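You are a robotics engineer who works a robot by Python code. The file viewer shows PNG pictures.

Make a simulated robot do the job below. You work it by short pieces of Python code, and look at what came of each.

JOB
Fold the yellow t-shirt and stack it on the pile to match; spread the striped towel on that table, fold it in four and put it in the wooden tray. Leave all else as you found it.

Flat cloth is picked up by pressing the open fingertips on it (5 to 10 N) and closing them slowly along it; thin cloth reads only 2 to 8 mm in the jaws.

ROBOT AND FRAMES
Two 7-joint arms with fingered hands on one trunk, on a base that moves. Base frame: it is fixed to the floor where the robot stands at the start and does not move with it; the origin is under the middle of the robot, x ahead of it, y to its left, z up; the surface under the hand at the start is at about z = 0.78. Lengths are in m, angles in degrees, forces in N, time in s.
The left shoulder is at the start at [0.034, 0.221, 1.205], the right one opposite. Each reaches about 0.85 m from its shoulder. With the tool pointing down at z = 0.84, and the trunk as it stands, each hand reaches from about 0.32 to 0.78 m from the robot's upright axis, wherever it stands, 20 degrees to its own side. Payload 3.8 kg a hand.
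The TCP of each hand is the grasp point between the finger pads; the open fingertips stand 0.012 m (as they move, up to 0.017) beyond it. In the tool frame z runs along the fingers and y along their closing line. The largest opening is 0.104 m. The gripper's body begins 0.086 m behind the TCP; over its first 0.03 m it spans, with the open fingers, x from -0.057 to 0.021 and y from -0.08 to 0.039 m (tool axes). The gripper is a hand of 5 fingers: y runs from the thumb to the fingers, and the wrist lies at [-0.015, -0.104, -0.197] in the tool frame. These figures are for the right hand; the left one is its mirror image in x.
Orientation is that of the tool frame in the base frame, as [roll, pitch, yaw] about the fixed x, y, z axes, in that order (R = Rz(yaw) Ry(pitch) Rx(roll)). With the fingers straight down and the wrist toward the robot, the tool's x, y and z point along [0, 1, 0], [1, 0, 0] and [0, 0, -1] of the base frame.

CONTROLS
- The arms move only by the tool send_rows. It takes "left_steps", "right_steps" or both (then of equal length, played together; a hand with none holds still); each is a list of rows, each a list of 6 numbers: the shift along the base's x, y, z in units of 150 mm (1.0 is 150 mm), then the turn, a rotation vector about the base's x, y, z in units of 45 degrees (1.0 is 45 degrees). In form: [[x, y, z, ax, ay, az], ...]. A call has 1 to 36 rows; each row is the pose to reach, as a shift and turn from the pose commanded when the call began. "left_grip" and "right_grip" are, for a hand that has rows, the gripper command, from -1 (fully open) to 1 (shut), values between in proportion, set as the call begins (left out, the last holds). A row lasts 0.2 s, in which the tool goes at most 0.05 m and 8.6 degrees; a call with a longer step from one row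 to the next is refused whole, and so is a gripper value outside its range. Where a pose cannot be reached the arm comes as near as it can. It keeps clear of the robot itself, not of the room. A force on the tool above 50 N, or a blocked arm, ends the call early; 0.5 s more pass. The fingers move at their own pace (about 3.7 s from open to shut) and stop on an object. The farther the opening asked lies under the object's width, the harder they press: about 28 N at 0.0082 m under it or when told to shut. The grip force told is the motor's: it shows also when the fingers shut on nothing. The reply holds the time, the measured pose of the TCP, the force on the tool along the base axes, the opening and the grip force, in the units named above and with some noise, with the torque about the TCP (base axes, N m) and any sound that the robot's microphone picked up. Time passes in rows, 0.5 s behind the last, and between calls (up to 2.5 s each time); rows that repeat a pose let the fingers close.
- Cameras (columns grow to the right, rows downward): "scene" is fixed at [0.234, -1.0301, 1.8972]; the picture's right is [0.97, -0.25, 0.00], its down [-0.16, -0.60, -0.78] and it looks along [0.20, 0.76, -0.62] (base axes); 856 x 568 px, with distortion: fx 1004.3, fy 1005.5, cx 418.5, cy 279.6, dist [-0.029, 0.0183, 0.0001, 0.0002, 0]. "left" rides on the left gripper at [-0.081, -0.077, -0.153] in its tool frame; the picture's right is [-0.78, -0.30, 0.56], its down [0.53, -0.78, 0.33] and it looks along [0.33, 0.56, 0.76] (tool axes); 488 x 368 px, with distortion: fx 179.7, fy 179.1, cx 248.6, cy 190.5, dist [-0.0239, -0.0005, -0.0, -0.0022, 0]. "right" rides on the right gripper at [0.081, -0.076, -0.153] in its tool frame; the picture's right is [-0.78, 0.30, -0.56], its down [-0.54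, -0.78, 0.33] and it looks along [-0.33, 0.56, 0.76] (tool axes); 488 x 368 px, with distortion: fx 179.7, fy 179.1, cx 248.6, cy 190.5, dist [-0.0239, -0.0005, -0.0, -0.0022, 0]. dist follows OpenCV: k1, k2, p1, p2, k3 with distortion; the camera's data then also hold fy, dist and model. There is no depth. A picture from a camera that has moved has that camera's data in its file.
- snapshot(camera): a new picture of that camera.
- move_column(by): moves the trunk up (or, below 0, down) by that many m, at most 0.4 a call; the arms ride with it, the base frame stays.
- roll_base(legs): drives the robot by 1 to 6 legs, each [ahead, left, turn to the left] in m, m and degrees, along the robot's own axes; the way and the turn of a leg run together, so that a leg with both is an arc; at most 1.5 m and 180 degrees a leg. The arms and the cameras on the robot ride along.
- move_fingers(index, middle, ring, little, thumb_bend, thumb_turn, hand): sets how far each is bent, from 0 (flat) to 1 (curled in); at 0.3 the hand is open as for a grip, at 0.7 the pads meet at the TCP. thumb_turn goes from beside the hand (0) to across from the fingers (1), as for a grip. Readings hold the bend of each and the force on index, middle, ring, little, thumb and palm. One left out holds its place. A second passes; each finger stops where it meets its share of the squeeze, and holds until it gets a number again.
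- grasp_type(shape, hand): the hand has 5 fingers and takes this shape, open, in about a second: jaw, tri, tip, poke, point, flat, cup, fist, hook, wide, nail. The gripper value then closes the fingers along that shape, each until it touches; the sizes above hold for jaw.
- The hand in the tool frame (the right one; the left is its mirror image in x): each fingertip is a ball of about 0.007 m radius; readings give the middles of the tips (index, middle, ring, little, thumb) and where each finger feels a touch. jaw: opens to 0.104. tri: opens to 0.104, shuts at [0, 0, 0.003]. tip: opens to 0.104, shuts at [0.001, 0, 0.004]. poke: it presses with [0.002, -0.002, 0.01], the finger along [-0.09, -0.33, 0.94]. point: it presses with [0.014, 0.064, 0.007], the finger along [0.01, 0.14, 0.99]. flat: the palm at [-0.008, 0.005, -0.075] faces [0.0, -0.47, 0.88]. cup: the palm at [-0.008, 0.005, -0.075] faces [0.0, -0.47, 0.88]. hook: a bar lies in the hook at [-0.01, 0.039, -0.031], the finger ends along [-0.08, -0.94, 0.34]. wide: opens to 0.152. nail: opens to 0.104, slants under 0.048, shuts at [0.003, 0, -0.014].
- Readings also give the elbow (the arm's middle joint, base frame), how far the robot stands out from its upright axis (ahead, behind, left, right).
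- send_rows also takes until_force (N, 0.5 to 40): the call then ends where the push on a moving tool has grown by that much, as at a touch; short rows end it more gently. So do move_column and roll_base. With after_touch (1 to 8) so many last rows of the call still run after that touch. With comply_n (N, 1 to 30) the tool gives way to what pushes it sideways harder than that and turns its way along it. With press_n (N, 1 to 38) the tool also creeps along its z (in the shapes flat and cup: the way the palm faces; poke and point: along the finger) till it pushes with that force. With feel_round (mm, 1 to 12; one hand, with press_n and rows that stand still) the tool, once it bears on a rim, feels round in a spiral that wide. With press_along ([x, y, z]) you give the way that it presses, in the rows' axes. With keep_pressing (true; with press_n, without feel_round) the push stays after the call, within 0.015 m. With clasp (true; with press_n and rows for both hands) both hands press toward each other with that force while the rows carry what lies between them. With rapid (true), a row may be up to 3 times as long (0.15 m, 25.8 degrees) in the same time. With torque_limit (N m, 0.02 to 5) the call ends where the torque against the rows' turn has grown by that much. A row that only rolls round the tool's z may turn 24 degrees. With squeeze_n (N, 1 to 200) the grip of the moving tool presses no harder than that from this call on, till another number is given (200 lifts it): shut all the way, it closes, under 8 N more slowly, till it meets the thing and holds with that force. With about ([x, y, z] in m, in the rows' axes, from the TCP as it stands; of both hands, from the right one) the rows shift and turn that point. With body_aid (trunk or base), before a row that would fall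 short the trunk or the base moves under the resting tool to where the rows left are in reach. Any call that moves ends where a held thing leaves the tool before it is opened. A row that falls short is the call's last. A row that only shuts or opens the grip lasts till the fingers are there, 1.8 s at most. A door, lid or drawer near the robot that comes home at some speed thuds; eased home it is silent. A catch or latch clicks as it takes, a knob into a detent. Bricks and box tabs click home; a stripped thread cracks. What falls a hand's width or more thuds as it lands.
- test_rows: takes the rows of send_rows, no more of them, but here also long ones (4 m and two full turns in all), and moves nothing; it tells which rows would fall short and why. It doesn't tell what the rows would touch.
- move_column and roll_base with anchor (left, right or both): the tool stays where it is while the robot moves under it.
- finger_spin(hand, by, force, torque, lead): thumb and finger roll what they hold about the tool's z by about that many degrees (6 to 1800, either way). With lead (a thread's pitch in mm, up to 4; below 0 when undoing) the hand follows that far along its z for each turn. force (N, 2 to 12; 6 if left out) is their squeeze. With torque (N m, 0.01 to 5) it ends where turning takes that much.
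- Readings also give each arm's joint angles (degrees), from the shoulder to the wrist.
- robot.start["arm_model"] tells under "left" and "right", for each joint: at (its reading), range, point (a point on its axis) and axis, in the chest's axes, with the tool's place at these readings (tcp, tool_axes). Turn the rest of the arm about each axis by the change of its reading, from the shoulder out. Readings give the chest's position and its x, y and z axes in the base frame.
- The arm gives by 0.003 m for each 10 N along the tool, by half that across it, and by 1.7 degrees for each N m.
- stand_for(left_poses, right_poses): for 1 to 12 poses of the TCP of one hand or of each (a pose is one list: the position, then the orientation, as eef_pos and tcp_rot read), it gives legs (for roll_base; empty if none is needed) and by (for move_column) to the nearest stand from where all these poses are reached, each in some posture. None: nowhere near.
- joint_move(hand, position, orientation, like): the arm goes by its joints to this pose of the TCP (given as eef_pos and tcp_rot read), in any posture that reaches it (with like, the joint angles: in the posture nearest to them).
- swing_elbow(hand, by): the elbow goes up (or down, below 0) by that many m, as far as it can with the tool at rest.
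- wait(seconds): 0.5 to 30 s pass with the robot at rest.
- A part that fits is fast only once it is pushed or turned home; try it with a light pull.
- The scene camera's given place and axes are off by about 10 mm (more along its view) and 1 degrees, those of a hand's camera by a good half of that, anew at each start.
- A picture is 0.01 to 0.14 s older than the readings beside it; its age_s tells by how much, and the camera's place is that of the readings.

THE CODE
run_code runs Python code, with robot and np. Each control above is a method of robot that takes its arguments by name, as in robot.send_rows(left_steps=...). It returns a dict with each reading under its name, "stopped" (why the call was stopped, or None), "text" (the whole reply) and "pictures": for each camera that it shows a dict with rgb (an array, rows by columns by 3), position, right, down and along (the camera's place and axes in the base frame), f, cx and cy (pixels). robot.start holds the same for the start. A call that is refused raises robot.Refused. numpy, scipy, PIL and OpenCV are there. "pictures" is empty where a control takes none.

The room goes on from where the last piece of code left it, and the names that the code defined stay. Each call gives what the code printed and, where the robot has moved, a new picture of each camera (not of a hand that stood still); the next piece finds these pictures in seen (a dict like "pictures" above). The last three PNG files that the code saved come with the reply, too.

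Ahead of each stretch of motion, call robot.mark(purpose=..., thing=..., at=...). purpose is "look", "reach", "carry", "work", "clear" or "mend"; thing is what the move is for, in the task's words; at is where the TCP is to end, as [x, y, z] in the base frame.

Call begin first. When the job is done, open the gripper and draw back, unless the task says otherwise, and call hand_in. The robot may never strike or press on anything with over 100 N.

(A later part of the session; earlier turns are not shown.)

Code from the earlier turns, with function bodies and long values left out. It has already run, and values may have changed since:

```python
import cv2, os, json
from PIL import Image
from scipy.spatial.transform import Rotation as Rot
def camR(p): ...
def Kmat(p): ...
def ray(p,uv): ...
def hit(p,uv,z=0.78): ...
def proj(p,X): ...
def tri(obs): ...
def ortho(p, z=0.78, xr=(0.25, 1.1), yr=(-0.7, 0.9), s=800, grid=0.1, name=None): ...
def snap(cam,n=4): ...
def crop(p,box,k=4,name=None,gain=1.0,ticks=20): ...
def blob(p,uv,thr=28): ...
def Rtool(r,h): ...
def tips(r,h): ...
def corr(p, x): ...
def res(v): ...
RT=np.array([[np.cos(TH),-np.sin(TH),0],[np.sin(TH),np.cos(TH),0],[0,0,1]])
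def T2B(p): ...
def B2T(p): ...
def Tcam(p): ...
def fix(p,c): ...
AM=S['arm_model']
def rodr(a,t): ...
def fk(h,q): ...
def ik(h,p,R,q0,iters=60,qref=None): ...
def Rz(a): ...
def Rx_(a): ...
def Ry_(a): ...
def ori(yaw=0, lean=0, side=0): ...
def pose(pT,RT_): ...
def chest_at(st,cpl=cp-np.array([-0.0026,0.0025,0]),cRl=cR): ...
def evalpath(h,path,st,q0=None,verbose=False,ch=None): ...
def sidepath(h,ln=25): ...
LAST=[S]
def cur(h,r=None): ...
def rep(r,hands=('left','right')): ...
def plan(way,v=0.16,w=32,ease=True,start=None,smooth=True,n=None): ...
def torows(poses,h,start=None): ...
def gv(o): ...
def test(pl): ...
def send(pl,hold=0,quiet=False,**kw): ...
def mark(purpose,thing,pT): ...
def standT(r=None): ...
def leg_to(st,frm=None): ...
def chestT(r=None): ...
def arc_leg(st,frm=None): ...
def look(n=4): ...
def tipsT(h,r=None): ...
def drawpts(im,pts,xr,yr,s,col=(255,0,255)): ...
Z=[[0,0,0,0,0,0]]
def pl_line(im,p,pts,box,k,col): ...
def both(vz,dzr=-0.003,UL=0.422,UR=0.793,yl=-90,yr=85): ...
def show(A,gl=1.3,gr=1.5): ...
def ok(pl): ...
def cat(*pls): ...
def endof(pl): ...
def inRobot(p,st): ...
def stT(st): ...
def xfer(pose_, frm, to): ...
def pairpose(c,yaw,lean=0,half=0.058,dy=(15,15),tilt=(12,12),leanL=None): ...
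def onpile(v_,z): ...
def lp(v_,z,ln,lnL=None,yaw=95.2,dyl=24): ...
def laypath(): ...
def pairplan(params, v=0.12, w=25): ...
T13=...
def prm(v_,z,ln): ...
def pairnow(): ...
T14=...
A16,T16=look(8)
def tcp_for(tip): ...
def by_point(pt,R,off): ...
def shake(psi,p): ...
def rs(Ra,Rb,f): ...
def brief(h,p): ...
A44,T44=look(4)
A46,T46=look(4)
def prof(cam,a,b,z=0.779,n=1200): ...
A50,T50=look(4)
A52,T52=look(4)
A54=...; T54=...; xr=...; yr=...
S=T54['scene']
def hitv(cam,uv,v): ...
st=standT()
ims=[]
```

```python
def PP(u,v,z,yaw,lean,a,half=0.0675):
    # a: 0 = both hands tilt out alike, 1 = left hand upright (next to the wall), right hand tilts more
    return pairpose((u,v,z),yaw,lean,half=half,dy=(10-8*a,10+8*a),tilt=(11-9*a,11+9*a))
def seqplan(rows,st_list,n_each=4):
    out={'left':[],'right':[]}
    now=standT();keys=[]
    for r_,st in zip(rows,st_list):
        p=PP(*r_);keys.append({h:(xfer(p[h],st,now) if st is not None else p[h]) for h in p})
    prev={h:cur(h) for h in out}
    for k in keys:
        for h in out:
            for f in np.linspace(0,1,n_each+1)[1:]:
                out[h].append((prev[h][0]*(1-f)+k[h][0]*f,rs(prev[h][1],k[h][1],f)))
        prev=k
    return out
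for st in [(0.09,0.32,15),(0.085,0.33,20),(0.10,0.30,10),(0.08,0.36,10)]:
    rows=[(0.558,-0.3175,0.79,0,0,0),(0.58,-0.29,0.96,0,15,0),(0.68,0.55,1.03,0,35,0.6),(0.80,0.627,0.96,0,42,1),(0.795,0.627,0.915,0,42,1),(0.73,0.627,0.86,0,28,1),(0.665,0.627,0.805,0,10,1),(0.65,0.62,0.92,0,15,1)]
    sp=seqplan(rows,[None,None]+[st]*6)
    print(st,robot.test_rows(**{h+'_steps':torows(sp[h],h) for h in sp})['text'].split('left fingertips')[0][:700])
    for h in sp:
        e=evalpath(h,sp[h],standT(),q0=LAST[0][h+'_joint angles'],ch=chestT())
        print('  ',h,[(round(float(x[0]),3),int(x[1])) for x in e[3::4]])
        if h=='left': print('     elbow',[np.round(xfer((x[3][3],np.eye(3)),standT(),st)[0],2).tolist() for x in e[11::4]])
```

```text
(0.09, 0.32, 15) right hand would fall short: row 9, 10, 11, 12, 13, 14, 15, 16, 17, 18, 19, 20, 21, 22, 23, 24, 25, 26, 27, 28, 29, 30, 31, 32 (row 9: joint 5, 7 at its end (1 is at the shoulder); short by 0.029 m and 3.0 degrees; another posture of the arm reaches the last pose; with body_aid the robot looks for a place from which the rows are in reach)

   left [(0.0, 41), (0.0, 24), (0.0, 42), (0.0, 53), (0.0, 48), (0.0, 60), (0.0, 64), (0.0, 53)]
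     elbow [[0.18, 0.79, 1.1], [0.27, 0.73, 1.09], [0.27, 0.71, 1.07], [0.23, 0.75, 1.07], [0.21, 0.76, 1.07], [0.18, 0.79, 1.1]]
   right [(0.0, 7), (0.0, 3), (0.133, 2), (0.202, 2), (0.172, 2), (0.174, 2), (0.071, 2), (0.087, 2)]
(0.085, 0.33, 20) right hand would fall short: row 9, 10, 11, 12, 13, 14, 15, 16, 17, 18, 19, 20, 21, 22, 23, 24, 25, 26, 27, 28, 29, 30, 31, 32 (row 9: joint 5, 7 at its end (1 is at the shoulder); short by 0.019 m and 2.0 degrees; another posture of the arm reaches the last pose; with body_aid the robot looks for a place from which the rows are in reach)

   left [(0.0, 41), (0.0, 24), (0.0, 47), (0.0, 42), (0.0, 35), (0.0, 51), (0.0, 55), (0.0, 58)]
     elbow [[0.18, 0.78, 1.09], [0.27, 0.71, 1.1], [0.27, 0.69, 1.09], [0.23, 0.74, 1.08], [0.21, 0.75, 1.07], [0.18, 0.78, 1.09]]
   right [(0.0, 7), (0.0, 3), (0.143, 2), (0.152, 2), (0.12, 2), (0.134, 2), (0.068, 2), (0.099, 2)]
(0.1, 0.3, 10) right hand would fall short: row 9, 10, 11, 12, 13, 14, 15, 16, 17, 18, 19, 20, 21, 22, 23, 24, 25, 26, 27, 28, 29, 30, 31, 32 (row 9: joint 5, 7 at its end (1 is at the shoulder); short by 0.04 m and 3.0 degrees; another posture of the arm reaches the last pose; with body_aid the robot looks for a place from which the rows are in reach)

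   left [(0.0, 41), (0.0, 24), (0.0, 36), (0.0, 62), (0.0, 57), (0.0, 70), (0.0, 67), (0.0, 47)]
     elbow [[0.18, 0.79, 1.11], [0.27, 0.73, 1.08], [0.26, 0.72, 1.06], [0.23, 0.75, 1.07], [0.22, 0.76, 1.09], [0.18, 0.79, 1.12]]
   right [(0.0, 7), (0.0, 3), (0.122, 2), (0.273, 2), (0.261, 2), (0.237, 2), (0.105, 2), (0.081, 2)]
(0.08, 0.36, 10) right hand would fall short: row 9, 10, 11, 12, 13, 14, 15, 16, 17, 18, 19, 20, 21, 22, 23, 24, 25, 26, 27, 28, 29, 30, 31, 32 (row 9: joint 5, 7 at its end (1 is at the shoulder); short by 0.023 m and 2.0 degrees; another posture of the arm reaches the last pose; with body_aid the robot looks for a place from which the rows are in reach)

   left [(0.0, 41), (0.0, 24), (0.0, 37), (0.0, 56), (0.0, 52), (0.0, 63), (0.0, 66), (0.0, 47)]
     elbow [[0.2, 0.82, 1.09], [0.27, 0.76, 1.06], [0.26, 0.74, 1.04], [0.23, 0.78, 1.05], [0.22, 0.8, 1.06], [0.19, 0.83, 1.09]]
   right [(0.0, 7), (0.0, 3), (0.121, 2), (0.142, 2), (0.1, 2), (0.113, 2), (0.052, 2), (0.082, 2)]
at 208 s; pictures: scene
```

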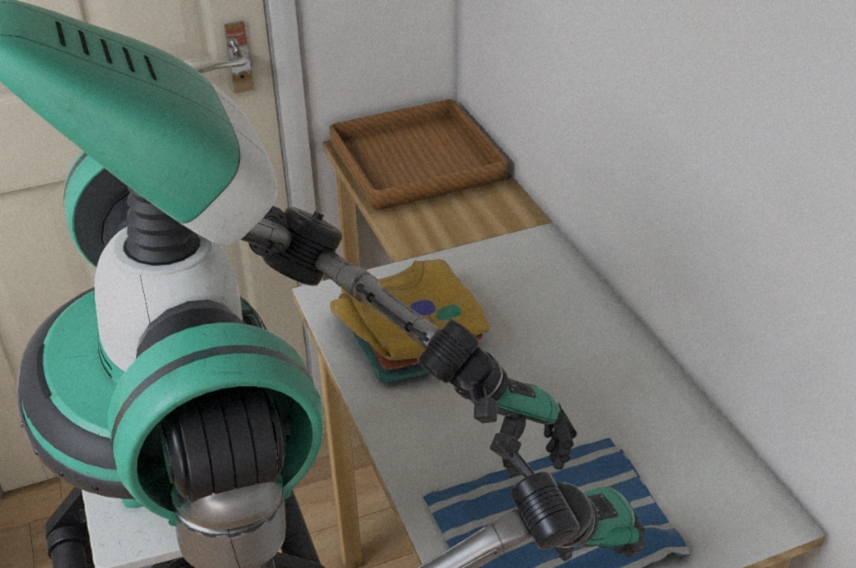

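```python
from scipy.optimize import least_squares
def ik3(h,p,R,q3,st,q0=None,dz=0):
    c,Rc=chestT();now=standT()
    c,Rc=xfer((c,Rc),now,st);c=c+np.array([0,0,dz])
    pl_,Rl=Rc.T@(np.array(p)-c),Rc.T@R
    lo,hi=np.array(AM[h]['range']).T
    def f(q):
        x,Rx,_,_=fk(h,q);return np.r_[pl_-x,0.2*Rot.from_matrix(Rl@Rx.T).as_rotvec(),(q[2]-q3)*1e-4]
    s=least_squares(f,np.array(q0 if q0 is not None else [50,20,q3,80,10,-70,30],float),bounds=(lo,hi),x_scale=30)
    x,Rx,pts,axs=fk(h,s.x)
    return s.x,np.linalg.norm(f(s.x)[:6]),c+pts@Rc.T,axs@Rc.T
now=standT()
keys=[(0.68,0.55,1.03,0,35,0.6),(0.80,0.627,0.96,0,42,1),(0.795,0.627,0.915,0,42,1),(0.73,0.627,0.86,0,28,1),(0.665,0.627,0.805,0,10,1),(0.65,0.62,0.92,0,15,1)]
for st in [(0.095,0.28,15),(0.10,0.25,15)]:
  for h,q3s in (('left',(-10,-30,-50)),('right',(-30,-50))):
    for q3 in q3s:
        print(st,h,q3)
        q=None
        for k,s_ in [((0.558,-0.3175,0.79,0,0,0),now)]+[(k,st) for k in keys]:
            q,e,W,ax=ik3(h,*PP(*k)[h],q3,s_,q)
            print('    ',k[:3],'err %.3f'%e,np.round(q).astype(int).tolist(),'elbow',np.round(W[3],2).tolist(),'wrist',np.round(W[5],2).tolist())
```

```text
02] wrist [0.59, 0.72, 0.99]
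     (0.73, 0.627, 0.86) err 0.000 [39, 17, -10, 61, 50, -34, -32] elbow [0.23, 0.63, 0.99] wrist [0.55, 0.72, 0.98]
     (0.665, 0.627, 0.805) err 0.000 [35, 19, -10, 67, 38, -51, -21] elbow [0.21, 0.63, 0.98] wrist [0.53, 0.72, 0.98]
     (0.65, 0.62, 0.92) err 0.000 [33, 26, -10, 88, 39, -60, -9] elbow [0.19, 0.66, 0.99] wrist [0.5, 0.71, 1.08]
(0.095, 0.28, 15) left -30
     (0.558, -0.3175, 0.79) err 0.000 [5, -13, -30, 98, -15, -64, 22] elbow [0.17, -0.02, 0.92] wrist [0.46, -0.18, 0.98]
     (0.68, 0.55, 1.03) err 0.000 [41, 42, -30, 100, 43, -38, 13] elbow [0.17, 0.72, 1.04] wrist [0.48, 0.66, 1.13]
     (0.8, 0.627, 0.96) err 0.000 [55, 22, -30, 51, 76, -17, -40] elbow [0.27, 0.66, 1.05] wrist [0.59, 0.72, 1.04]
     (0.795, 0.627, 0.915) err 0.000 [53, 20, -30, 45, 96, -15, -62] elbow [0.27, 0.65, 1.04] wrist [0.59, 0.72, 0.99]
     (0.73, 0.627, 0.86) err 0.000 [44, 28, -30, 61, 58, -25, -20] elbow [0.22, 0.67, 1.01] wrist [0.55, 0.72, 0.98]
     (0.665, 0.627, 0.805) err 0.000 [40, 31, -30, 67, 49, -43, -9] elbow [0.2, 0.68, 1.01] wrist [0.53, 0.72, 0.98]
     (0.65, 0.62, 0.92) err 0.000 [40, 42, -30, 88, 49, -50, 4] elbow [0.17, 0.72, 1.03] wrist [0.5, 0.71, 1.08]
(0.095, 0.28, 15) left -50
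     (0.558, -0.3175, 0.79) err 0.000 [22, 7, -50, 98, -2, -68, 48] elbow [0.25, 0.07, 0.93] wrist [0.46, -0.18, 0.98]
     (0.68, 0.55, 1.03) err 0.000 [54, 53, -50, 100, 41, -29, 30] elbow [0.17, 0.75, 1.09] wrist [0.48, 0.66, 1.13]
     (0.8, 0.627, 0.96) err 0.000 [61, 29, -50, 51, 90, -10, -36] elbow [0.27, 0.68, 1.07] wrist [0.59, 0.72, 1.04]
     (0.795, 0.627, 0.915) err 0.000 [59, 26, -50, 45, 126, -8, -75] elbow [0.27, 0.67, 1.06] wrist [0.59, 0.72, 0.99]
     (0.73, 0.627, 0.86) err 0.000 [51, 36, -50, 61, 63, -17, -8] elbow [0.22, 0.7, 1.04] wrist [0.55, 0.72, 0.98]
     (0.665, 0.627, 0.805) err 0.000 [48, 39, -50, 67, 58, -35, 0] elbow [0.21, 0.71, 1.04] wrist [0.53, 0.72, 0.98]
     (0.65, 0.62, 0.92) err 0.000 [52, 52, -50, 88, 56, -41, 13] elbow [0.17, 0.75, 1.08] wrist [0.5, 0.71, 1.08]
(0.095, 0.28, 15) right -30
     (0.558, -0.3175, 0.79) err 0.000 [8, 58, -30, 113, 39, -44, 35] elbow [0.18, -0.62, 1.04] wrist [0.46, -0.46, 0.98]
     (0.68, 0.55, 1.03) err 0.000 [29, -10, -30, 99, -26, -56, 31] elbow [0.31, 0.17, 0.96] wrist [0.5, 0.39, 1.12]
     (0.8, 0.627, 0.96) err 0.000 [53, -14, -30, 45, -49, -22, 65] elbow [0.38, 0.22, 1.03] wrist [0.62, 0.45, 1.02]
     (0.795, 0.627, 0.915) err 0.000 [52, -16, -30, 37, -70, -19, 86] elbow [0.38, 0.22, 1.04] wrist [0.61, 0.45, 0.98]
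     (0.73, 0.627, 0.86) err 0.000 [41, -15, -30, 53, -36, -28, 54] elbow [0.34, 0.21, 0.99] wrist [0.57, 0.45, 0.97]
     (0.665, 0.627, 0.805) err 0.000 [35, -15, -30, 58, -16, -39, 43] elbow [0.32, 0.2, 0.98] wrist [0.54, 0.45, 0.96]
     (0.65, 0.62, 0.92) err 0.000 [31, -16, -30, 81, -18, -55, 36] elbow [0.31, 0.2, 0.97] wrist [0.51, 0.44, 1.06]
(0.095, 0.28, 15) right -50
     (0.558, -0.3175, 0.79) err 0.000 [24, 67, -50, 113, 37, -37, 47] elbow [0.21, -0.64, 1.08] wrist [0.46, -0.46, 0.98]
     (0.68, 0.55, 1.03) err 0.000 [46, 10, -50, 99, -16, -64, 56] elbow [0.4, 0.1, 1.0] wrist [0.5, 0.39, 1.12]
     (0.8, 0.627, 0.96) err 0.000 [59, -7, -50, 45, -40, -28, 79] elbow [0.41, 0.19, 1.05] wrist [0.62, 0.45, 1.02]
     (0.795, 0.627, 0.915) err 0.000 [57, -10, -50, 37, -56, -24, 94] elbow [0.4, 0.21, 1.05] wrist [0.61, 0.45, 0.98]
     (0.73, 0.627, 0.86) err 0.000 [48, -6, -50, 53, -28, -33, 71] elbow [0.38, 0.18, 1.01] wrist [0.57, 0.45, 0.97]
     (0.665, 0.627, 0.805) err 0.000 [43, -5, -50, 58, -7, -42, 60] elbow [0.36, 0.17, 0.99] wrist [0.54, 0.45, 0.96]
     (0.65, 0.62, 0.92) err 0.000 [44, 0, -50, 81, -6, -59, 57] elbow [0.38, 0.15, 0.99] wrist [0.51, 0.44, 1.06]
(0.1, 0.25, 15) left -10
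     (0.558, -0.3175, 0.79) err 0.000 [0, -23, -23, 98, -20, -61, 11] elbow [0.15, -0.07, 0.94] wrist [0.46, -0.18, 0.98]
     (0.68, 0.55, 1.03) err 0.000 [33, 29, -10, 98, 46, -48, -9] elbow [0.19, 0.64, 0.99] wrist [0.48, 0.66, 1.13]
     (0.8, 0.627, 0.96) err 0.000 [53, 16, -10, 47, 73, -27, -56] elbow [0.28, 0.6, 1.04] wrist [0.59, 0.72, 1.04]
     (0.795, 0.627, 0.915) err 0.000 [53, 15, -10, 40, 87, -24, -72] elbow [0.28, 0.6, 1.04] wrist [0.59, 0.72, 0.99]
     (0.73, 0.627, 0.86) err 0.000 [41, 20, -10, 58, 57, -34, -38] elbow [0.24, 0.61, 1.0] wrist [0.55, 0.72, 0.98]
     (0.665, 0.627, 0.805) err 0.000 [37, 22, -10, 63, 43, -50, -25] elbow [0.22, 0.62, 0.99] wrist [0.53, 0.72, 0.98]
     (0.65, 0.62, 0.92) err 0.000 [34, 30, -10, 85, 45, -59, -12] elbow [0.19, 0.65, 1.0] wrist [0.5, 0.71, 1.08]
(0.1, 0.25, 15) left -30
     (0.558, -0.3175, 0.79) err 0.000 [5, -13, -30, 98, -15, -64, 22] elbow [0.17, -0.02, 0.92] wrist [0.46, -0.18, 0.98]
     (0.68, 0.55, 1.03) err 0.000 [41, 47, -30, 98, 50, -35, 9] elbow [0.17, 0.7, 1.05] wrist [0.48, 0.66, 1.13]
     (0.8, 0.627, 0.96) err 0.000 [57, 24, -30, 47, 89, -19, -52] elbow [0.27, 0.63, 1.06] wrist [0.59, 0.72, 1.04]
     (0.795, 0.627, 0.915) err 0.000 [55, 22, -30, 40, 108, -18, -74] elbow [0.28, 0.62, 1.05] wrist [0.59, 0.72, 0.99]
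     (0.73, 0.627, 0.86) err 0.000 [45, 30, -30, 58, 68, -25, -29] elbow [0.23, 0.65, 1.02] wrist [0.55, 0.72, 0.98]
     (0.665, 0.627, 0.805) err 0.000 [41, 33, -30, 63, 55, -42, -15] elbow [0.21, 0.66, 1.02] wrist [0.53, 0.72, 0.98]
     (0.65, 0.62, 0.92) err 0.000 [41, 45, -30, 85, 55, -48, 0] elbow [0.17, 0.7, 1.04] wrist [0.5, 0.71, 1.08]
(0.1, 0.25, 15) left -50
     (0.558, -0.3175, 0.79) err 0.000 [22, 7, -50, 98, -2, -68, 48] elbow [0.25, 0.07, 0.93] wrist [0.46, -0.18, 0.98]
     (0.68, 0.55, 1.03) err 0.000 [54, 56, -50, 98, 49, -26, 23] elbow [0.16, 0.73, 1.1] wrist [0.48, 0.66, 1.13]
     (0.8, 0.627, 0.96) err 0.000 [62, 30, -50, 47, 111, -12, -57] elbow [0.27, 0.65, 1.08] wrist [0.59, 0.72, 1.04]
     (0.795, 0.627, 0.915) err 0.000 [60, 27, -50, 40, 139, -13, -87] elbow [0.28, 0.64, 1.07] wrist [0.59, 0.72, 0.99]
     (0.73, 0.627, 0.86) err 0.000 [52, 37, -50, 58, 78, -17, -22] elbow [0.23, 0.67, 1.05] wrist [0.55, 0.72, 0.98]
     (0.665, 0.627, 0.805) err 0.000 [49, 40, -50, 63, 65, -34, -8] elbow [0.21, 0.68, 1.05] wrist [0.53, 0.72, 0.98]
     (0.65, 0.62, 0.92) err 0.000 [52, 54, -50, 85, 62, -39, 7] elbow [0.17, 0.73, 1.09] wrist [0.5, 0.71, 1.08]
(0.1, 0.25, 15) right -30
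     (0.558, -0.3175, 0.79) err 0.000 [8, 58, -30, 113, 39, -44, 35] elbow [0.18, -0.62, 1.04] wrist [0.46, -0.46, 0.98]
     (0.68, 0.55, 1.03) err 0.000 [30, -15, -30, 94, -31, -54, 31] elbow [0.31, 0.17, 0.96] wrist [0.5, 0.39, 1.12]
     (0.8, 0.627, 0.96) err 0.000 [58, -19, -30, 33, -62, -21, 79] elbow [0.39, 0.21, 1.06] wrist [0.62, 0.45, 1.02]
     (0.795, 0.627, 0.915) err 0.000 [64, -23, -32, 14, -93, -20, 115] elbow [0.39, 0.23, 1.09] wrist [0.61, 0.45, 0.98]
     (0.73, 0.627, 0.86) err 0.000 [45, -19, -30, 43, -44, -26, 63] elbow [0.35, 0.2, 1.01] wrist [0.57, 0.45, 0.97]
     (0.665, 0.627, 0.805) err 0.000 [39, -20, -30, 49, -21, -37, 48] elbow [0.33, 0.2, 1.0] wrist [0.54, 0.45, 0.96]
     (0.65, 0.62, 0.92) err 0.000 [33, -20, -30, 74, -22, -53, 38] elbow [0.31, 0.19, 0.98] wrist [0.51, 0.44, 1.06]
(0.1, 0.25, 15) right -50
     (0.558, -0.3175, 0.79) err 0.000 [24, 67, -50, 113, 37, -37, 47] elbow [0.21, -0.64, 1.08] wrist [0.46, -0.46, 0.98]
     (0.68, 0.55, 1.03) err 0.000 [46, 4, -50, 94, -19, -64, 55] elbow [0.4, 0.1, 1.0] wrist [0.5, 0.39, 1.12]
     (0.8, 0.627, 0.96) err 0.000 [63, -14, -50, 33, -48, -26, 87] elbow [0.41, 0.2, 1.07] wrist [0.62, 0.45, 1.02]
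     (0.795, 0.627, 0.915) err 0.000 [67, -23, -50, 11, -78, -22, 120] elbow [0.39, 0.23, 1.1] wrist [0.61, 0.45, 0.98]
     (0.73, 0.627, 0.86) err 0.000 [51, -13, -50, 43, -34, -31, 76] elbow [0.38, 0.18, 1.02] wrist [0.57, 0.45, 0.97]
     (0.665, 0.627, 0.805) err 0.000 [46, -11, -50, 49, -10, -40, 63] elbow [0.37, 0.17, 1.0] wrist [0.54, 0.45, 0.96]
     (0.65, 0.62, 0.92) err 0.000 [46, -6, -50, 74, -9, -57, 58] elbow [0.38, 0.15, 1.0] wrist [0.51, 0.44, 1.06]
at 208 s; pictures: none, as the robot has not moved
```

```python
c,Rc=chestT()
HP=np.array([[0,0,0.012],[0,0.04,0.01],[0,-0.04,0.01],[-0.058,0.06,-0.02],[0.024,0.074,-0.05],[-0.058,0.074,-0.06],[0.024,-0.068,-0.06],[-0.058,-0.08,-0.11],[0.024,-0.08,-0.11],[0.081,-0.076,-0.153],[-0.015,-0.104,-0.197]])
def jpath(h,qa,qb,n=9):
    for f in np.linspace(0,1,n):
        q=np.array(qa)*(1-f)+np.array(qb)*f;x,R,pts,_=fk(h,q);x=c+Rc@x;R=Rc@R
        P=x+HP@R.T
        print('  %.2f'%f,np.round(x,3),'z',np.round(R[:,2],2),'low %.3f'%P[:,2].min(),'cam',np.round(P[-2],2),'wrist',np.round(P[-1],2))
q0=LAST[0]['right_joint angles']
for q3,z in [(-50,0.86),(-20,0.86)]:
    p=PP(0.558,-0.3175,z,0,0,0)['right']
    q,e,W,ax=ik3('right',*p,q3,now)
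    print(q3,np.round(q));jpath('right',q0,q)
print(robot.stand_for.__doc__)
```

```text
-50 [ 31.  74. -50. 122.  46. -43.  48.]
  0.00 [ 0.556 -0.385  0.84 ] z [ 0.    0.18 -0.98] low 0.829 cam [ 0.47 -0.34  1.  ] wrist [ 0.45 -0.45  1.03]
  0.12 [ 0.594 -0.298  0.922] z [ 0.27  0.36 -0.89] low 0.896 cam [ 0.45 -0.32  1.04] wrist [ 0.47 -0.43  1.05]
  0.25 [ 0.592 -0.231  1.003] z [ 0.4   0.59 -0.7 ] low 0.968 cam [ 0.43 -0.31  1.06] wrist [ 0.48 -0.41  1.07]
  0.38 [ 0.582 -0.2    1.069] z [ 0.44  0.75 -0.49] low 1.029 cam [ 0.43 -0.3   1.08] wrist [ 0.48 -0.4   1.07]
  0.50 [ 0.59  -0.199  1.103] z [ 0.48  0.8  -0.36] low 1.063 cam [ 0.43 -0.3   1.09] wrist [ 0.48 -0.39  1.08]
  0.62 [ 0.617 -0.221  1.092] z [ 0.55  0.75 -0.38] low 1.050 cam [ 0.44 -0.29  1.1 ] wrist [ 0.48 -0.39  1.07]
  0.75 [ 0.641 -0.26   1.032] z [ 0.55  0.6  -0.58] low 0.996 cam [ 0.46 -0.3   1.09] wrist [ 0.47 -0.4   1.06]
  0.88 [ 0.627 -0.317  0.942] z [ 0.37  0.4  -0.84] low 0.915 cam [ 0.48 -0.32  1.06] wrist [ 0.47 -0.43  1.05]
  1.00 [ 0.558 -0.385  0.86 ] z [ 0.    0.19 -0.98] low 0.848 cam [ 0.47 -0.35  1.02] wrist [ 0.46 -0.45  1.05]
-20 [  7.  60. -20. 122.  45. -54.  34.]
  0.00 [ 0.556 -0.385  0.84 ] z [ 0.    0.18 -0.98] low 0.829 cam [ 0.47 -0.34  1.  ] wrist [ 0.45 -0.45  1.03]
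  0.12 [ 0.593 -0.321  0.91 ] z [ 0.29  0.35 -0.89] low 0.884 cam [ 0.44 -0.34  1.03] wrist [ 0.46 -0.45  1.04]
  0.25 [ 0.605 -0.279  0.991] z [ 0.5   0.55 -0.67] low 0.954 cam [ 0.43 -0.34  1.04] wrist [ 0.46 -0.44  1.05]
  0.38 [ 0.613 -0.272  1.061] z [ 0.63  0.65 -0.43] low 1.021 cam [ 0.43 -0.34  1.06] wrist [ 0.47 -0.44  1.05]
  0.50 [ 0.631 -0.295  1.099] z [ 0.73  0.63 -0.28] low 1.046 cam [ 0.45 -0.33  1.08] wrist [ 0.47 -0.44  1.05]
  0.62 [ 0.658 -0.329  1.086] z [ 0.79  0.52 -0.34] low 1.035 cam [ 0.47 -0.34  1.09] wrist [ 0.47 -0.44  1.05]
  0.75 [ 0.67  -0.358  1.024] z [ 0.72  0.4  -0.57] low 0.988 cam [ 0.49 -0.34  1.08] wrist [ 0.46 -0.44  1.05]
  0.88 [ 0.64  -0.375  0.935] z [ 0.44  0.29 -0.85] low 0.908 cam [ 0.49 -0.34  1.05] wrist [ 0.46 -0.45  1.05]
  1.00 [ 0.558 -0.385  0.86 ] z [ 0.    0.19 -0.98] low 0.848 cam [ 0.47 -0.35  1.02] wrist [ 0.46 -0.45  1.05]
None
at 208 s; pictures: none, as the robot has not moved
```

```python
for q3 in (8,-5):
    p=PP(0.571,-0.3165,0.85,0,0,0)['right']
    q,e,W,ax=ik3('right',*p,q3,now,q0=[0,10,q3,120,25,-78,-5])
    print(q3,np.round(q),np.round(W[3],2));jpath('right',q0,q)
p=PP(0.571,-0.3165,0.85,0,0,0)
print([np.round(p[h][0]+p[h][1]@np.array([0.081 if h=='right' else -0.081,-0.077,-0.153]),3) for h in p])
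x,R=cur('left');print(np.round(x+(HP*[-1,1,1])@R.T,2))
import re
print([l for l in LAST[0]['text'].split('\n') if 'tcp_rot' in l or 'eef' in l])
```

```text
8 [  3.   8.   8. 118.  26. -80.  -7.] [ 0.17 -0.43  0.91]
  0.00 [ 0.556 -0.385  0.84 ] z [ 0.    0.18 -0.98] low 0.829 cam [ 0.47 -0.34  1.  ] wrist [ 0.45 -0.45  1.03]
  0.12 [ 0.61  -0.334  0.916] z [ 0.4   0.34 -0.85] low 0.887 cam [ 0.45 -0.34  1.02] wrist [ 0.46 -0.45  1.03]
  0.25 [ 0.644 -0.328  1.011] z [ 0.73  0.41 -0.55] low 0.972 cam [ 0.46 -0.34  1.03] wrist [ 0.46 -0.45  1.03]
  0.38 [ 0.664 -0.374  1.085] z [ 0.93  0.28 -0.25] low 1.032 cam [ 0.48 -0.35  1.05] wrist [ 0.46 -0.45  1.03]
  0.50 [ 0.676 -0.449  1.101] z [ 0.98  0.02 -0.18] low 1.033 cam [ 0.51 -0.36  1.07] wrist [ 0.46 -0.45  1.03]
  0.62 [ 0.681 -0.506  1.053] z [ 0.9  -0.16 -0.39] low 1.010 cam [ 0.54 -0.38  1.07] wrist [ 0.47 -0.45  1.03]
  0.75 [ 0.672 -0.511  0.966] z [ 0.68 -0.13 -0.72] low 0.933 cam [ 0.55 -0.39  1.04] wrist [ 0.47 -0.45  1.04]
  0.88 [ 0.636 -0.46   0.888] z [ 0.35  0.04 -0.94] low 0.865 cam [ 0.53 -0.37  1.02] wrist [ 0.47 -0.45  1.04]
  1.00 [ 0.571 -0.384  0.85 ] z [ 0.    0.19 -0.98] low 0.838 cam [ 0.48 -0.35  1.01] wrist [ 0.47 -0.45  1.04]
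-5 [  2.  35.  -5. 118.  38. -67.  14.] [ 0.16 -0.55  0.96]
  0.00 [ 0.556 -0.385  0.84 ] z [ 0.    0.18 -0.98] low 0.829 cam [ 0.47 -0.34  1.  ] wrist [ 0.45 -0.45  1.03]
  0.12 [ 0.6   -0.328  0.91 ] z [ 0.34  0.35 -0.87] low 0.883 cam [ 0.45 -0.34  1.02] wrist [ 0.46 -0.45  1.03]
  0.25 [ 0.626 -0.303  0.996] z [ 0.61  0.5  -0.61] low 0.959 cam [ 0.44 -0.34  1.03] wrist [ 0.46 -0.45  1.03]
  0.38 [ 0.644 -0.323  1.07 ] z [ 0.8   0.5  -0.33] low 1.026 cam [ 0.46 -0.34  1.05] wrist [ 0.46 -0.45  1.04]
  0.50 [ 0.666 -0.372  1.099] z [ 0.91  0.35 -0.21] low 1.036 cam [ 0.48 -0.35  1.07] wrist [ 0.47 -0.45  1.04]
  0.62 [ 0.687 -0.422  1.07 ] z [ 0.92  0.19 -0.33] low 1.019 cam [ 0.51 -0.36  1.07] wrist [ 0.47 -0.45  1.04]
  0.75 [ 0.688 -0.442  0.996] z [ 0.78  0.12 -0.62] low 0.961 cam [ 0.53 -0.36  1.06] wrist [ 0.47 -0.45  1.04]
  0.88 [ 0.651 -0.424  0.91 ] z [ 0.44  0.15 -0.88] low 0.884 cam [ 0.52 -0.36  1.03] wrist [ 0.47 -0.45  1.04]
  1.00 [ 0.571 -0.384  0.85 ] z [ 0.    0.19 -0.98] low 0.838 cam [ 0.48 -0.35  1.01] wrist [ 0.47 -0.45  1.04]
[array([ 0.481, -0.285,  1.013]), array([ 0.481, -0.348,  1.013])]
[[ 0.56 -0.25  0.83]
 [ 0.6  -0.25  0.83]
 [ 0.52 -0.24  0.83]
 [ 0.62 -0.19  0.85]
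 [ 0.63 -0.27  0.89]
 [ 0.64 -0.19  0.89]
 [ 0.49 -0.25  0.9 ]
 [ 0.49 -0.16  0.94]
 [ 0.47 -0.24  0.95]
 [ 0.47 -0.29  1.  ]
 [ 0.46 -0.18  1.03]]
['left_eef_pos: [0.5834, -0.1706, 0.8397]', 'left_tcp_rot: [178.7, 9.9, 88.5]', 'right_eef_pos: [0.601, -0.3105, 0.8401]', 'right_tcp_rot: [178.3, -10.1, 106.1]']
at 208 s; pictures: none, as the robot has not moved
```

```python
eul=lambda R: Rot.from_matrix(RT@R).as_euler('xyz',degrees=True)
print(np.round(eul(cur('right')[1]),1))
p=PP(0.571,-0.3165,0.84,0,0,0)['right']
q,e,W,ax=ik3('right',*p,-3,now,q0=[0,10,-3,120,25,-78,-5]);print(np.round(q))
mark('reach','striped towel',(0.571,-0.384,0.79))
r=rep(robot.joint_move(hand='right',position=[float(x) for x in T2B(p[0])],orientation=[float(x) for x in eul(p[1])],like=[float(x) for x in q]),('left','right'))
print(r['text'][:300])
st=(0.095,0.275,15)
def PP(u,v,z,yaw,lean,a,half=0.0675):
    return pairpose((u,v,z),yaw,lean,half=half,dy=(10-10*a,10+10*a),tilt=(11-12*a,11+12*a))
rows=[(0.571,-0.3165,0.79,0,0,0),(0.58,-0.29,0.96,0,15,0),(0.70,0.55,1.03,0,35,0.6),(0.80,0.627,0.96,0,42,1),(0.795,0.627,0.915,0,42,1),(0.73,0.627,0.86,0,28,1),(0.665,0.627,0.805,0,10,1),(0.65,0.62,0.92,0,15,1)]
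sp=seqplan(rows,[None,None]+[st]*6)
print(robot.test_rows(**{h+'_steps':torows(sp[h],h) for h in sp})['text'].split('left fingertips')[0][:700])
```

```text
[178.3 -10.1 106.1]
[  1.  30.  -3. 117.  36. -68.  10.]
t 212.6 stopped: None
 left: pT [ 0.5564 -0.2442  0.8399] zaxis [-0.   -0.17 -0.98] yaxis [ 0.99 -0.15  0.02] F [-0.2  0.4 -0.3] open 0.0438 gf 0.1 ff [0.1, 0.1, 0.0, 0.1, 0.0, 0.0]
    q [50.6, 20.6, -75.3, 104.6, 16.8, -73.9, 73.5] elbowT [0.356 0.133 1.013]
 right: pT [ 0.5712 -0.3843  0.8398] zaxis [-0.    0.19 -0.98] yaxis [0.98 0.17 0.03] F [ 0.1 -0.2  0.2] open 0.0448 gf 0.0 ff [0.0, 0.0, 0.0, 0.0, 0.1, 0.0]
    q [1.1, 30.5, -3.4, 117.0, 36.4, -67.9, 10.3] elbowT [ 0.16  -0.531  0.951]
time_s: 212.6
left_eef_pos: [0.5832, -0.1705, 0.8399]
left_tcp_rot: [178.7, 9.9, 88.4]
left_contact_force: [-0.3, 0.4, -0.3]
left_torque: [-0.07, -0.07, -0.01]
left_opening: 0.0438
left_grip_force: 0.1
left_shape: jaw
left_bend: [0.52, 0.52, 0.52, 0.52, 0.53, 1.0]
left_finger forces: [0.1, 0.1, 0.0,
every row is in reach
at 213 s; pictures: scene, right
```

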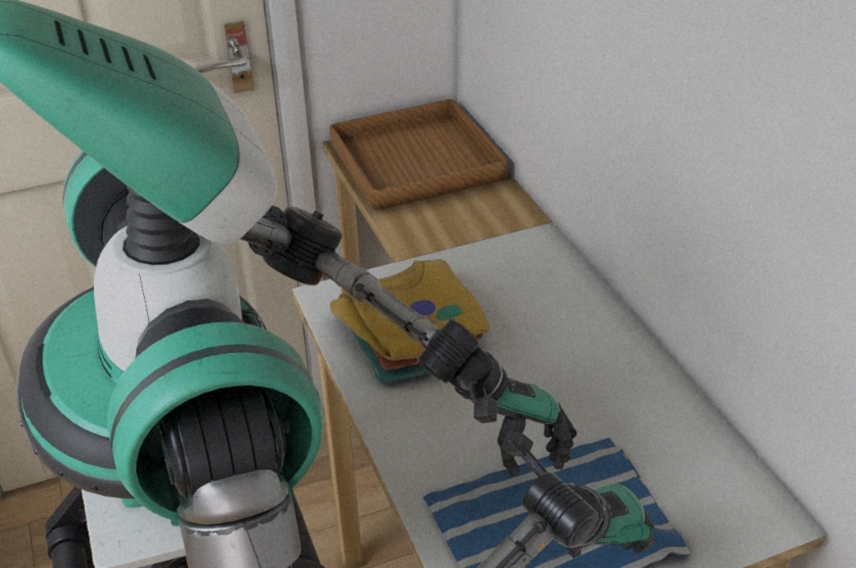

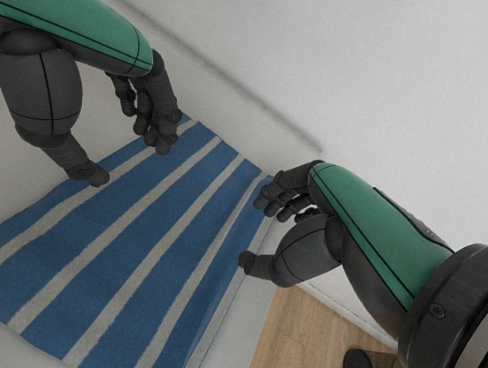

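```python
p=PP(0.570,-0.3165,0.799,0,0,0);p1=PP(0.570,-0.3165,0.822,0,0,0)
pl=plan({h:[p1[h],p[h]] for h in p},v=0.08)
if ok(pl):
    mark('reach','striped towel',(0.570,-0.384,0.79))
    r=send(pl,quiet=True)
    r=rep(robot.send_rows(left_steps=Z*5,right_steps=Z*5,press_n=8,press_along=[0,0,-1]),('left','right'))
    print(np.round(tipsT('left'),4));print(np.round(tipsT('right'),4))
    r=rep(robot.send_rows(left_steps=Z*10,right_steps=Z*10,left_grip=1,right_grip=1,press_n=8,press_along=[0,0,-1]),('left','right'))
    A55,T55=look(3)
    show(A55)
    Image.fromarray(np.hstack([ortho(T55[c],z=0.781,xr=xr,yr=yr,s=1700,grid=0.05) for c in ('scene','left','right')])).save('a.png')
```

```text
t 215.5 stopped: None
 left: pT [ 0.5696 -0.2493  0.792 ] zaxis [-0.   -0.19 -0.98] yaxis [ 0.99 -0.17  0.03] F [-0.8  0.7  6.4] open 0.0456 gf 0.0 ff [0.0, 0.0, 0.1, 0.0, 0.0, 0.0]
    q [47.6, 18.7, -76.4, 95.8, 13.6, -64.8, 72.8] elbowT [0.347 0.124 1.   ]
 right: pT [ 0.5705 -0.384   0.7902] zaxis [ 0.    0.19 -0.98] yaxis [0.99 0.17 0.04] F [-0.4 -1.1  9.5] open 0.0462 gf 0.0 ff [0.1, 0.0, 0.0, 0.0, 0.1, 0.0]
    q [-1.0, 28.9, -5.4, 110.8, 34.8, -60.1, 7.2] elbowT [ 0.15  -0.523  0.946]
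left joints allow a turn about the tool's z of: [50.0, -90.0] |right joints allow a turn about the tool's z of: [120.0, -190.0]
[[ 0.5976 -0.261   0.7906]
 [ 0.6006 -0.2441  0.7867]
 [ 0.6038 -0.2283  0.7877]
 [ 0.6083 -0.2097  0.7972]
 [ 0.5386 -0.2443  0.7875]]
[[ 0.5984 -0.3733  0.7888]
 [ 0.6014 -0.3887  0.7849]
 [ 0.605  -0.4049  0.7863]
 [ 0.6091 -0.4218  0.7957]
 [ 0.5403 -0.3881  0.7864]]
t 219.9 stopped: None
 left: pT [ 0.5701 -0.2496  0.7921] zaxis [ 0.   -0.19 -0.98] yaxis [ 0.99 -0.17  0.04] F [-1.4 -0.4  7.6] open 0.0 gf 28.0 ff [0.1, 0.1, 0.0, 0.1, 0.0, 0.0]
    q [47.4, 18.8, -76.4, 95.9, 13.2, -64.5, 73.0] elbowT [0.346 0.124 0.999]
 right: pT [ 0.5704 -0.3837  0.7891] zaxis [ 0.    0.19 -0.98] yaxis [0.99 0.17 0.04] F [-0.8 -0.6  9.5] open 0.0 gf 27.7 ff [0.1, 0.0, 0.1, 0.0, 0.1, 0.1]
    q [-1.1, 28.8, -5.5, 110.7, 34.8, -59.7, 7.1] elbowT [ 0.15  -0.523  0.946]
left joints allow a turn about the tool's z of: [50.0, -90.0] |right joints allow a turn about the tool's z of: [120.0, -190.0]
at 220 s; pictures: scene, right, left, c1.png, a.png
```

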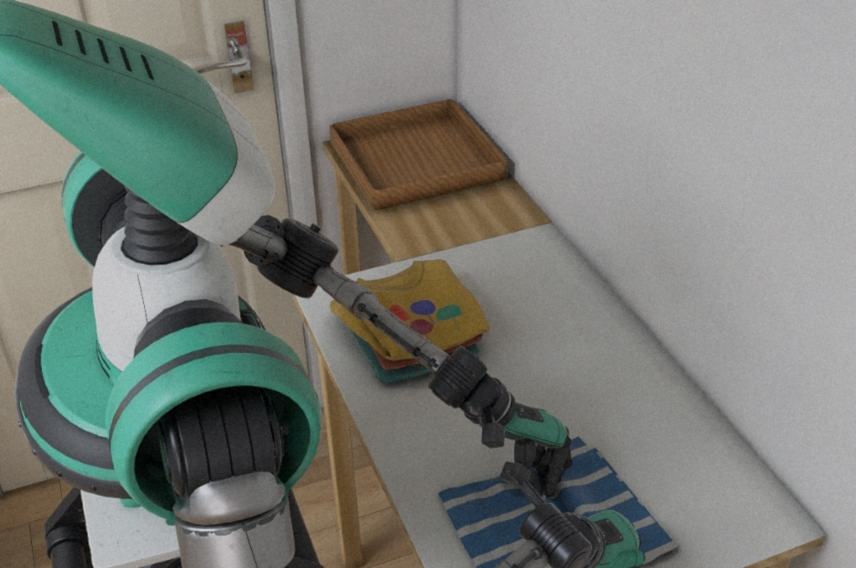

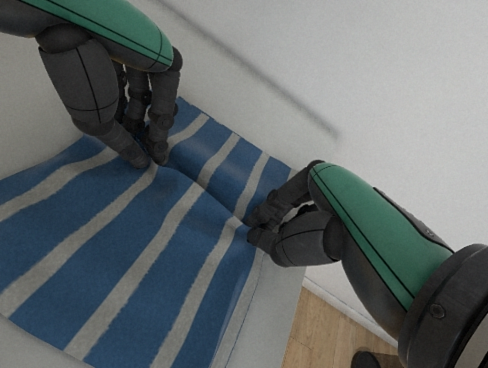

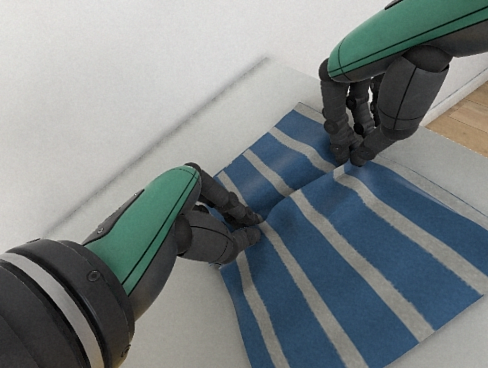

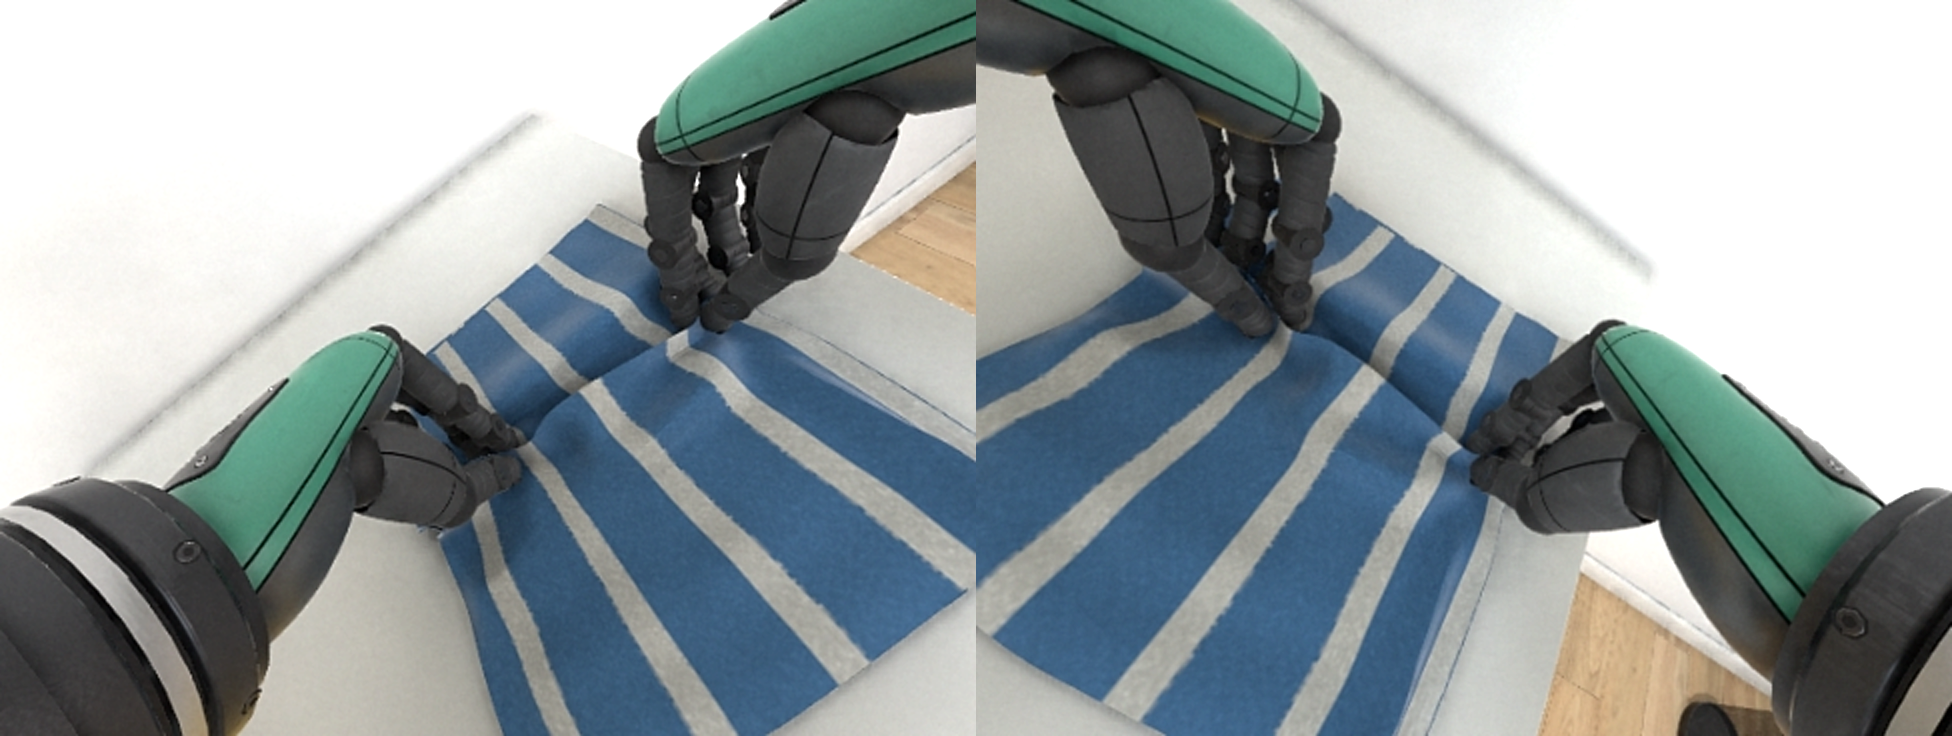

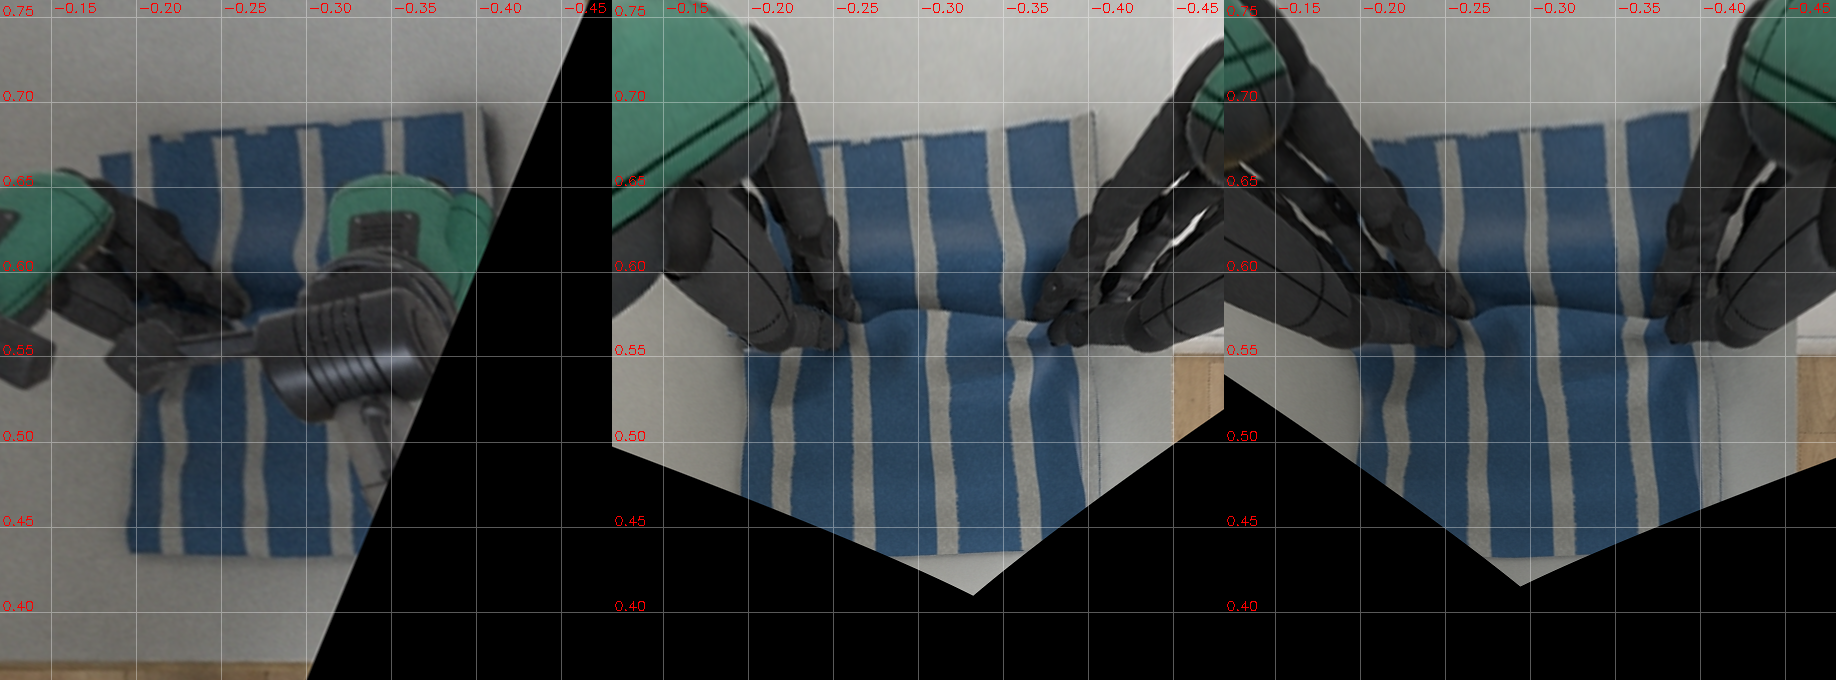

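```python
p=PP(0.575,-0.305,0.965,0,10,0);p1=PP(0.571,-0.315,0.86,0,2,0)
pl=plan({h:[p1[h],p[h]] for h in p},v=0.1)
if ok(pl):
    mark('work','striped towel',p['right'][0])
    r=send(pl,hold=1)
    A56,T56=look(4)
    show(A56)
    crop(A56['scene'],(480,340,720,568),5,'a.png',gain=1.4)
```

```text
t 222.6 stopped: None
 left: pT [ 0.575  -0.2372  0.9591] zaxis [ 0.17 -0.18 -0.97] yaxis [ 0.96 -0.17  0.2 ] F [-0.3 -0.6 -0.5] open 0.0 gf 27.7 ff [0.0, 0.1, 0.1, 0.0, 0.0, 0.0]
    q [57.5, 22.4, -69.5, 115.8, 17.1, -82.5, 70.4] elbowT [0.377 0.143 1.043]
 right: pT [ 0.5742 -0.3724  0.9602] zaxis [ 0.16  0.19 -0.97] yaxis [0.97 0.17 0.19] F [-0.4  0.2  0. ] open 0.0 gf 27.2 ff [0.1, 0.0, 0.0, 0.1, 0.1, 0.1]
    q [5.7, 33.2, 0.7, 131.1, 37.3, -75.8, 16.4] elbowT [ 0.18  -0.545  0.961]
left joints allow a turn about the tool's z of: [230.0, -50.0] |right joints allow a turn about the tool's z of: [80.0, -210.0]
at 224 s; pictures: scene, right, left, c1.png, a.png
```

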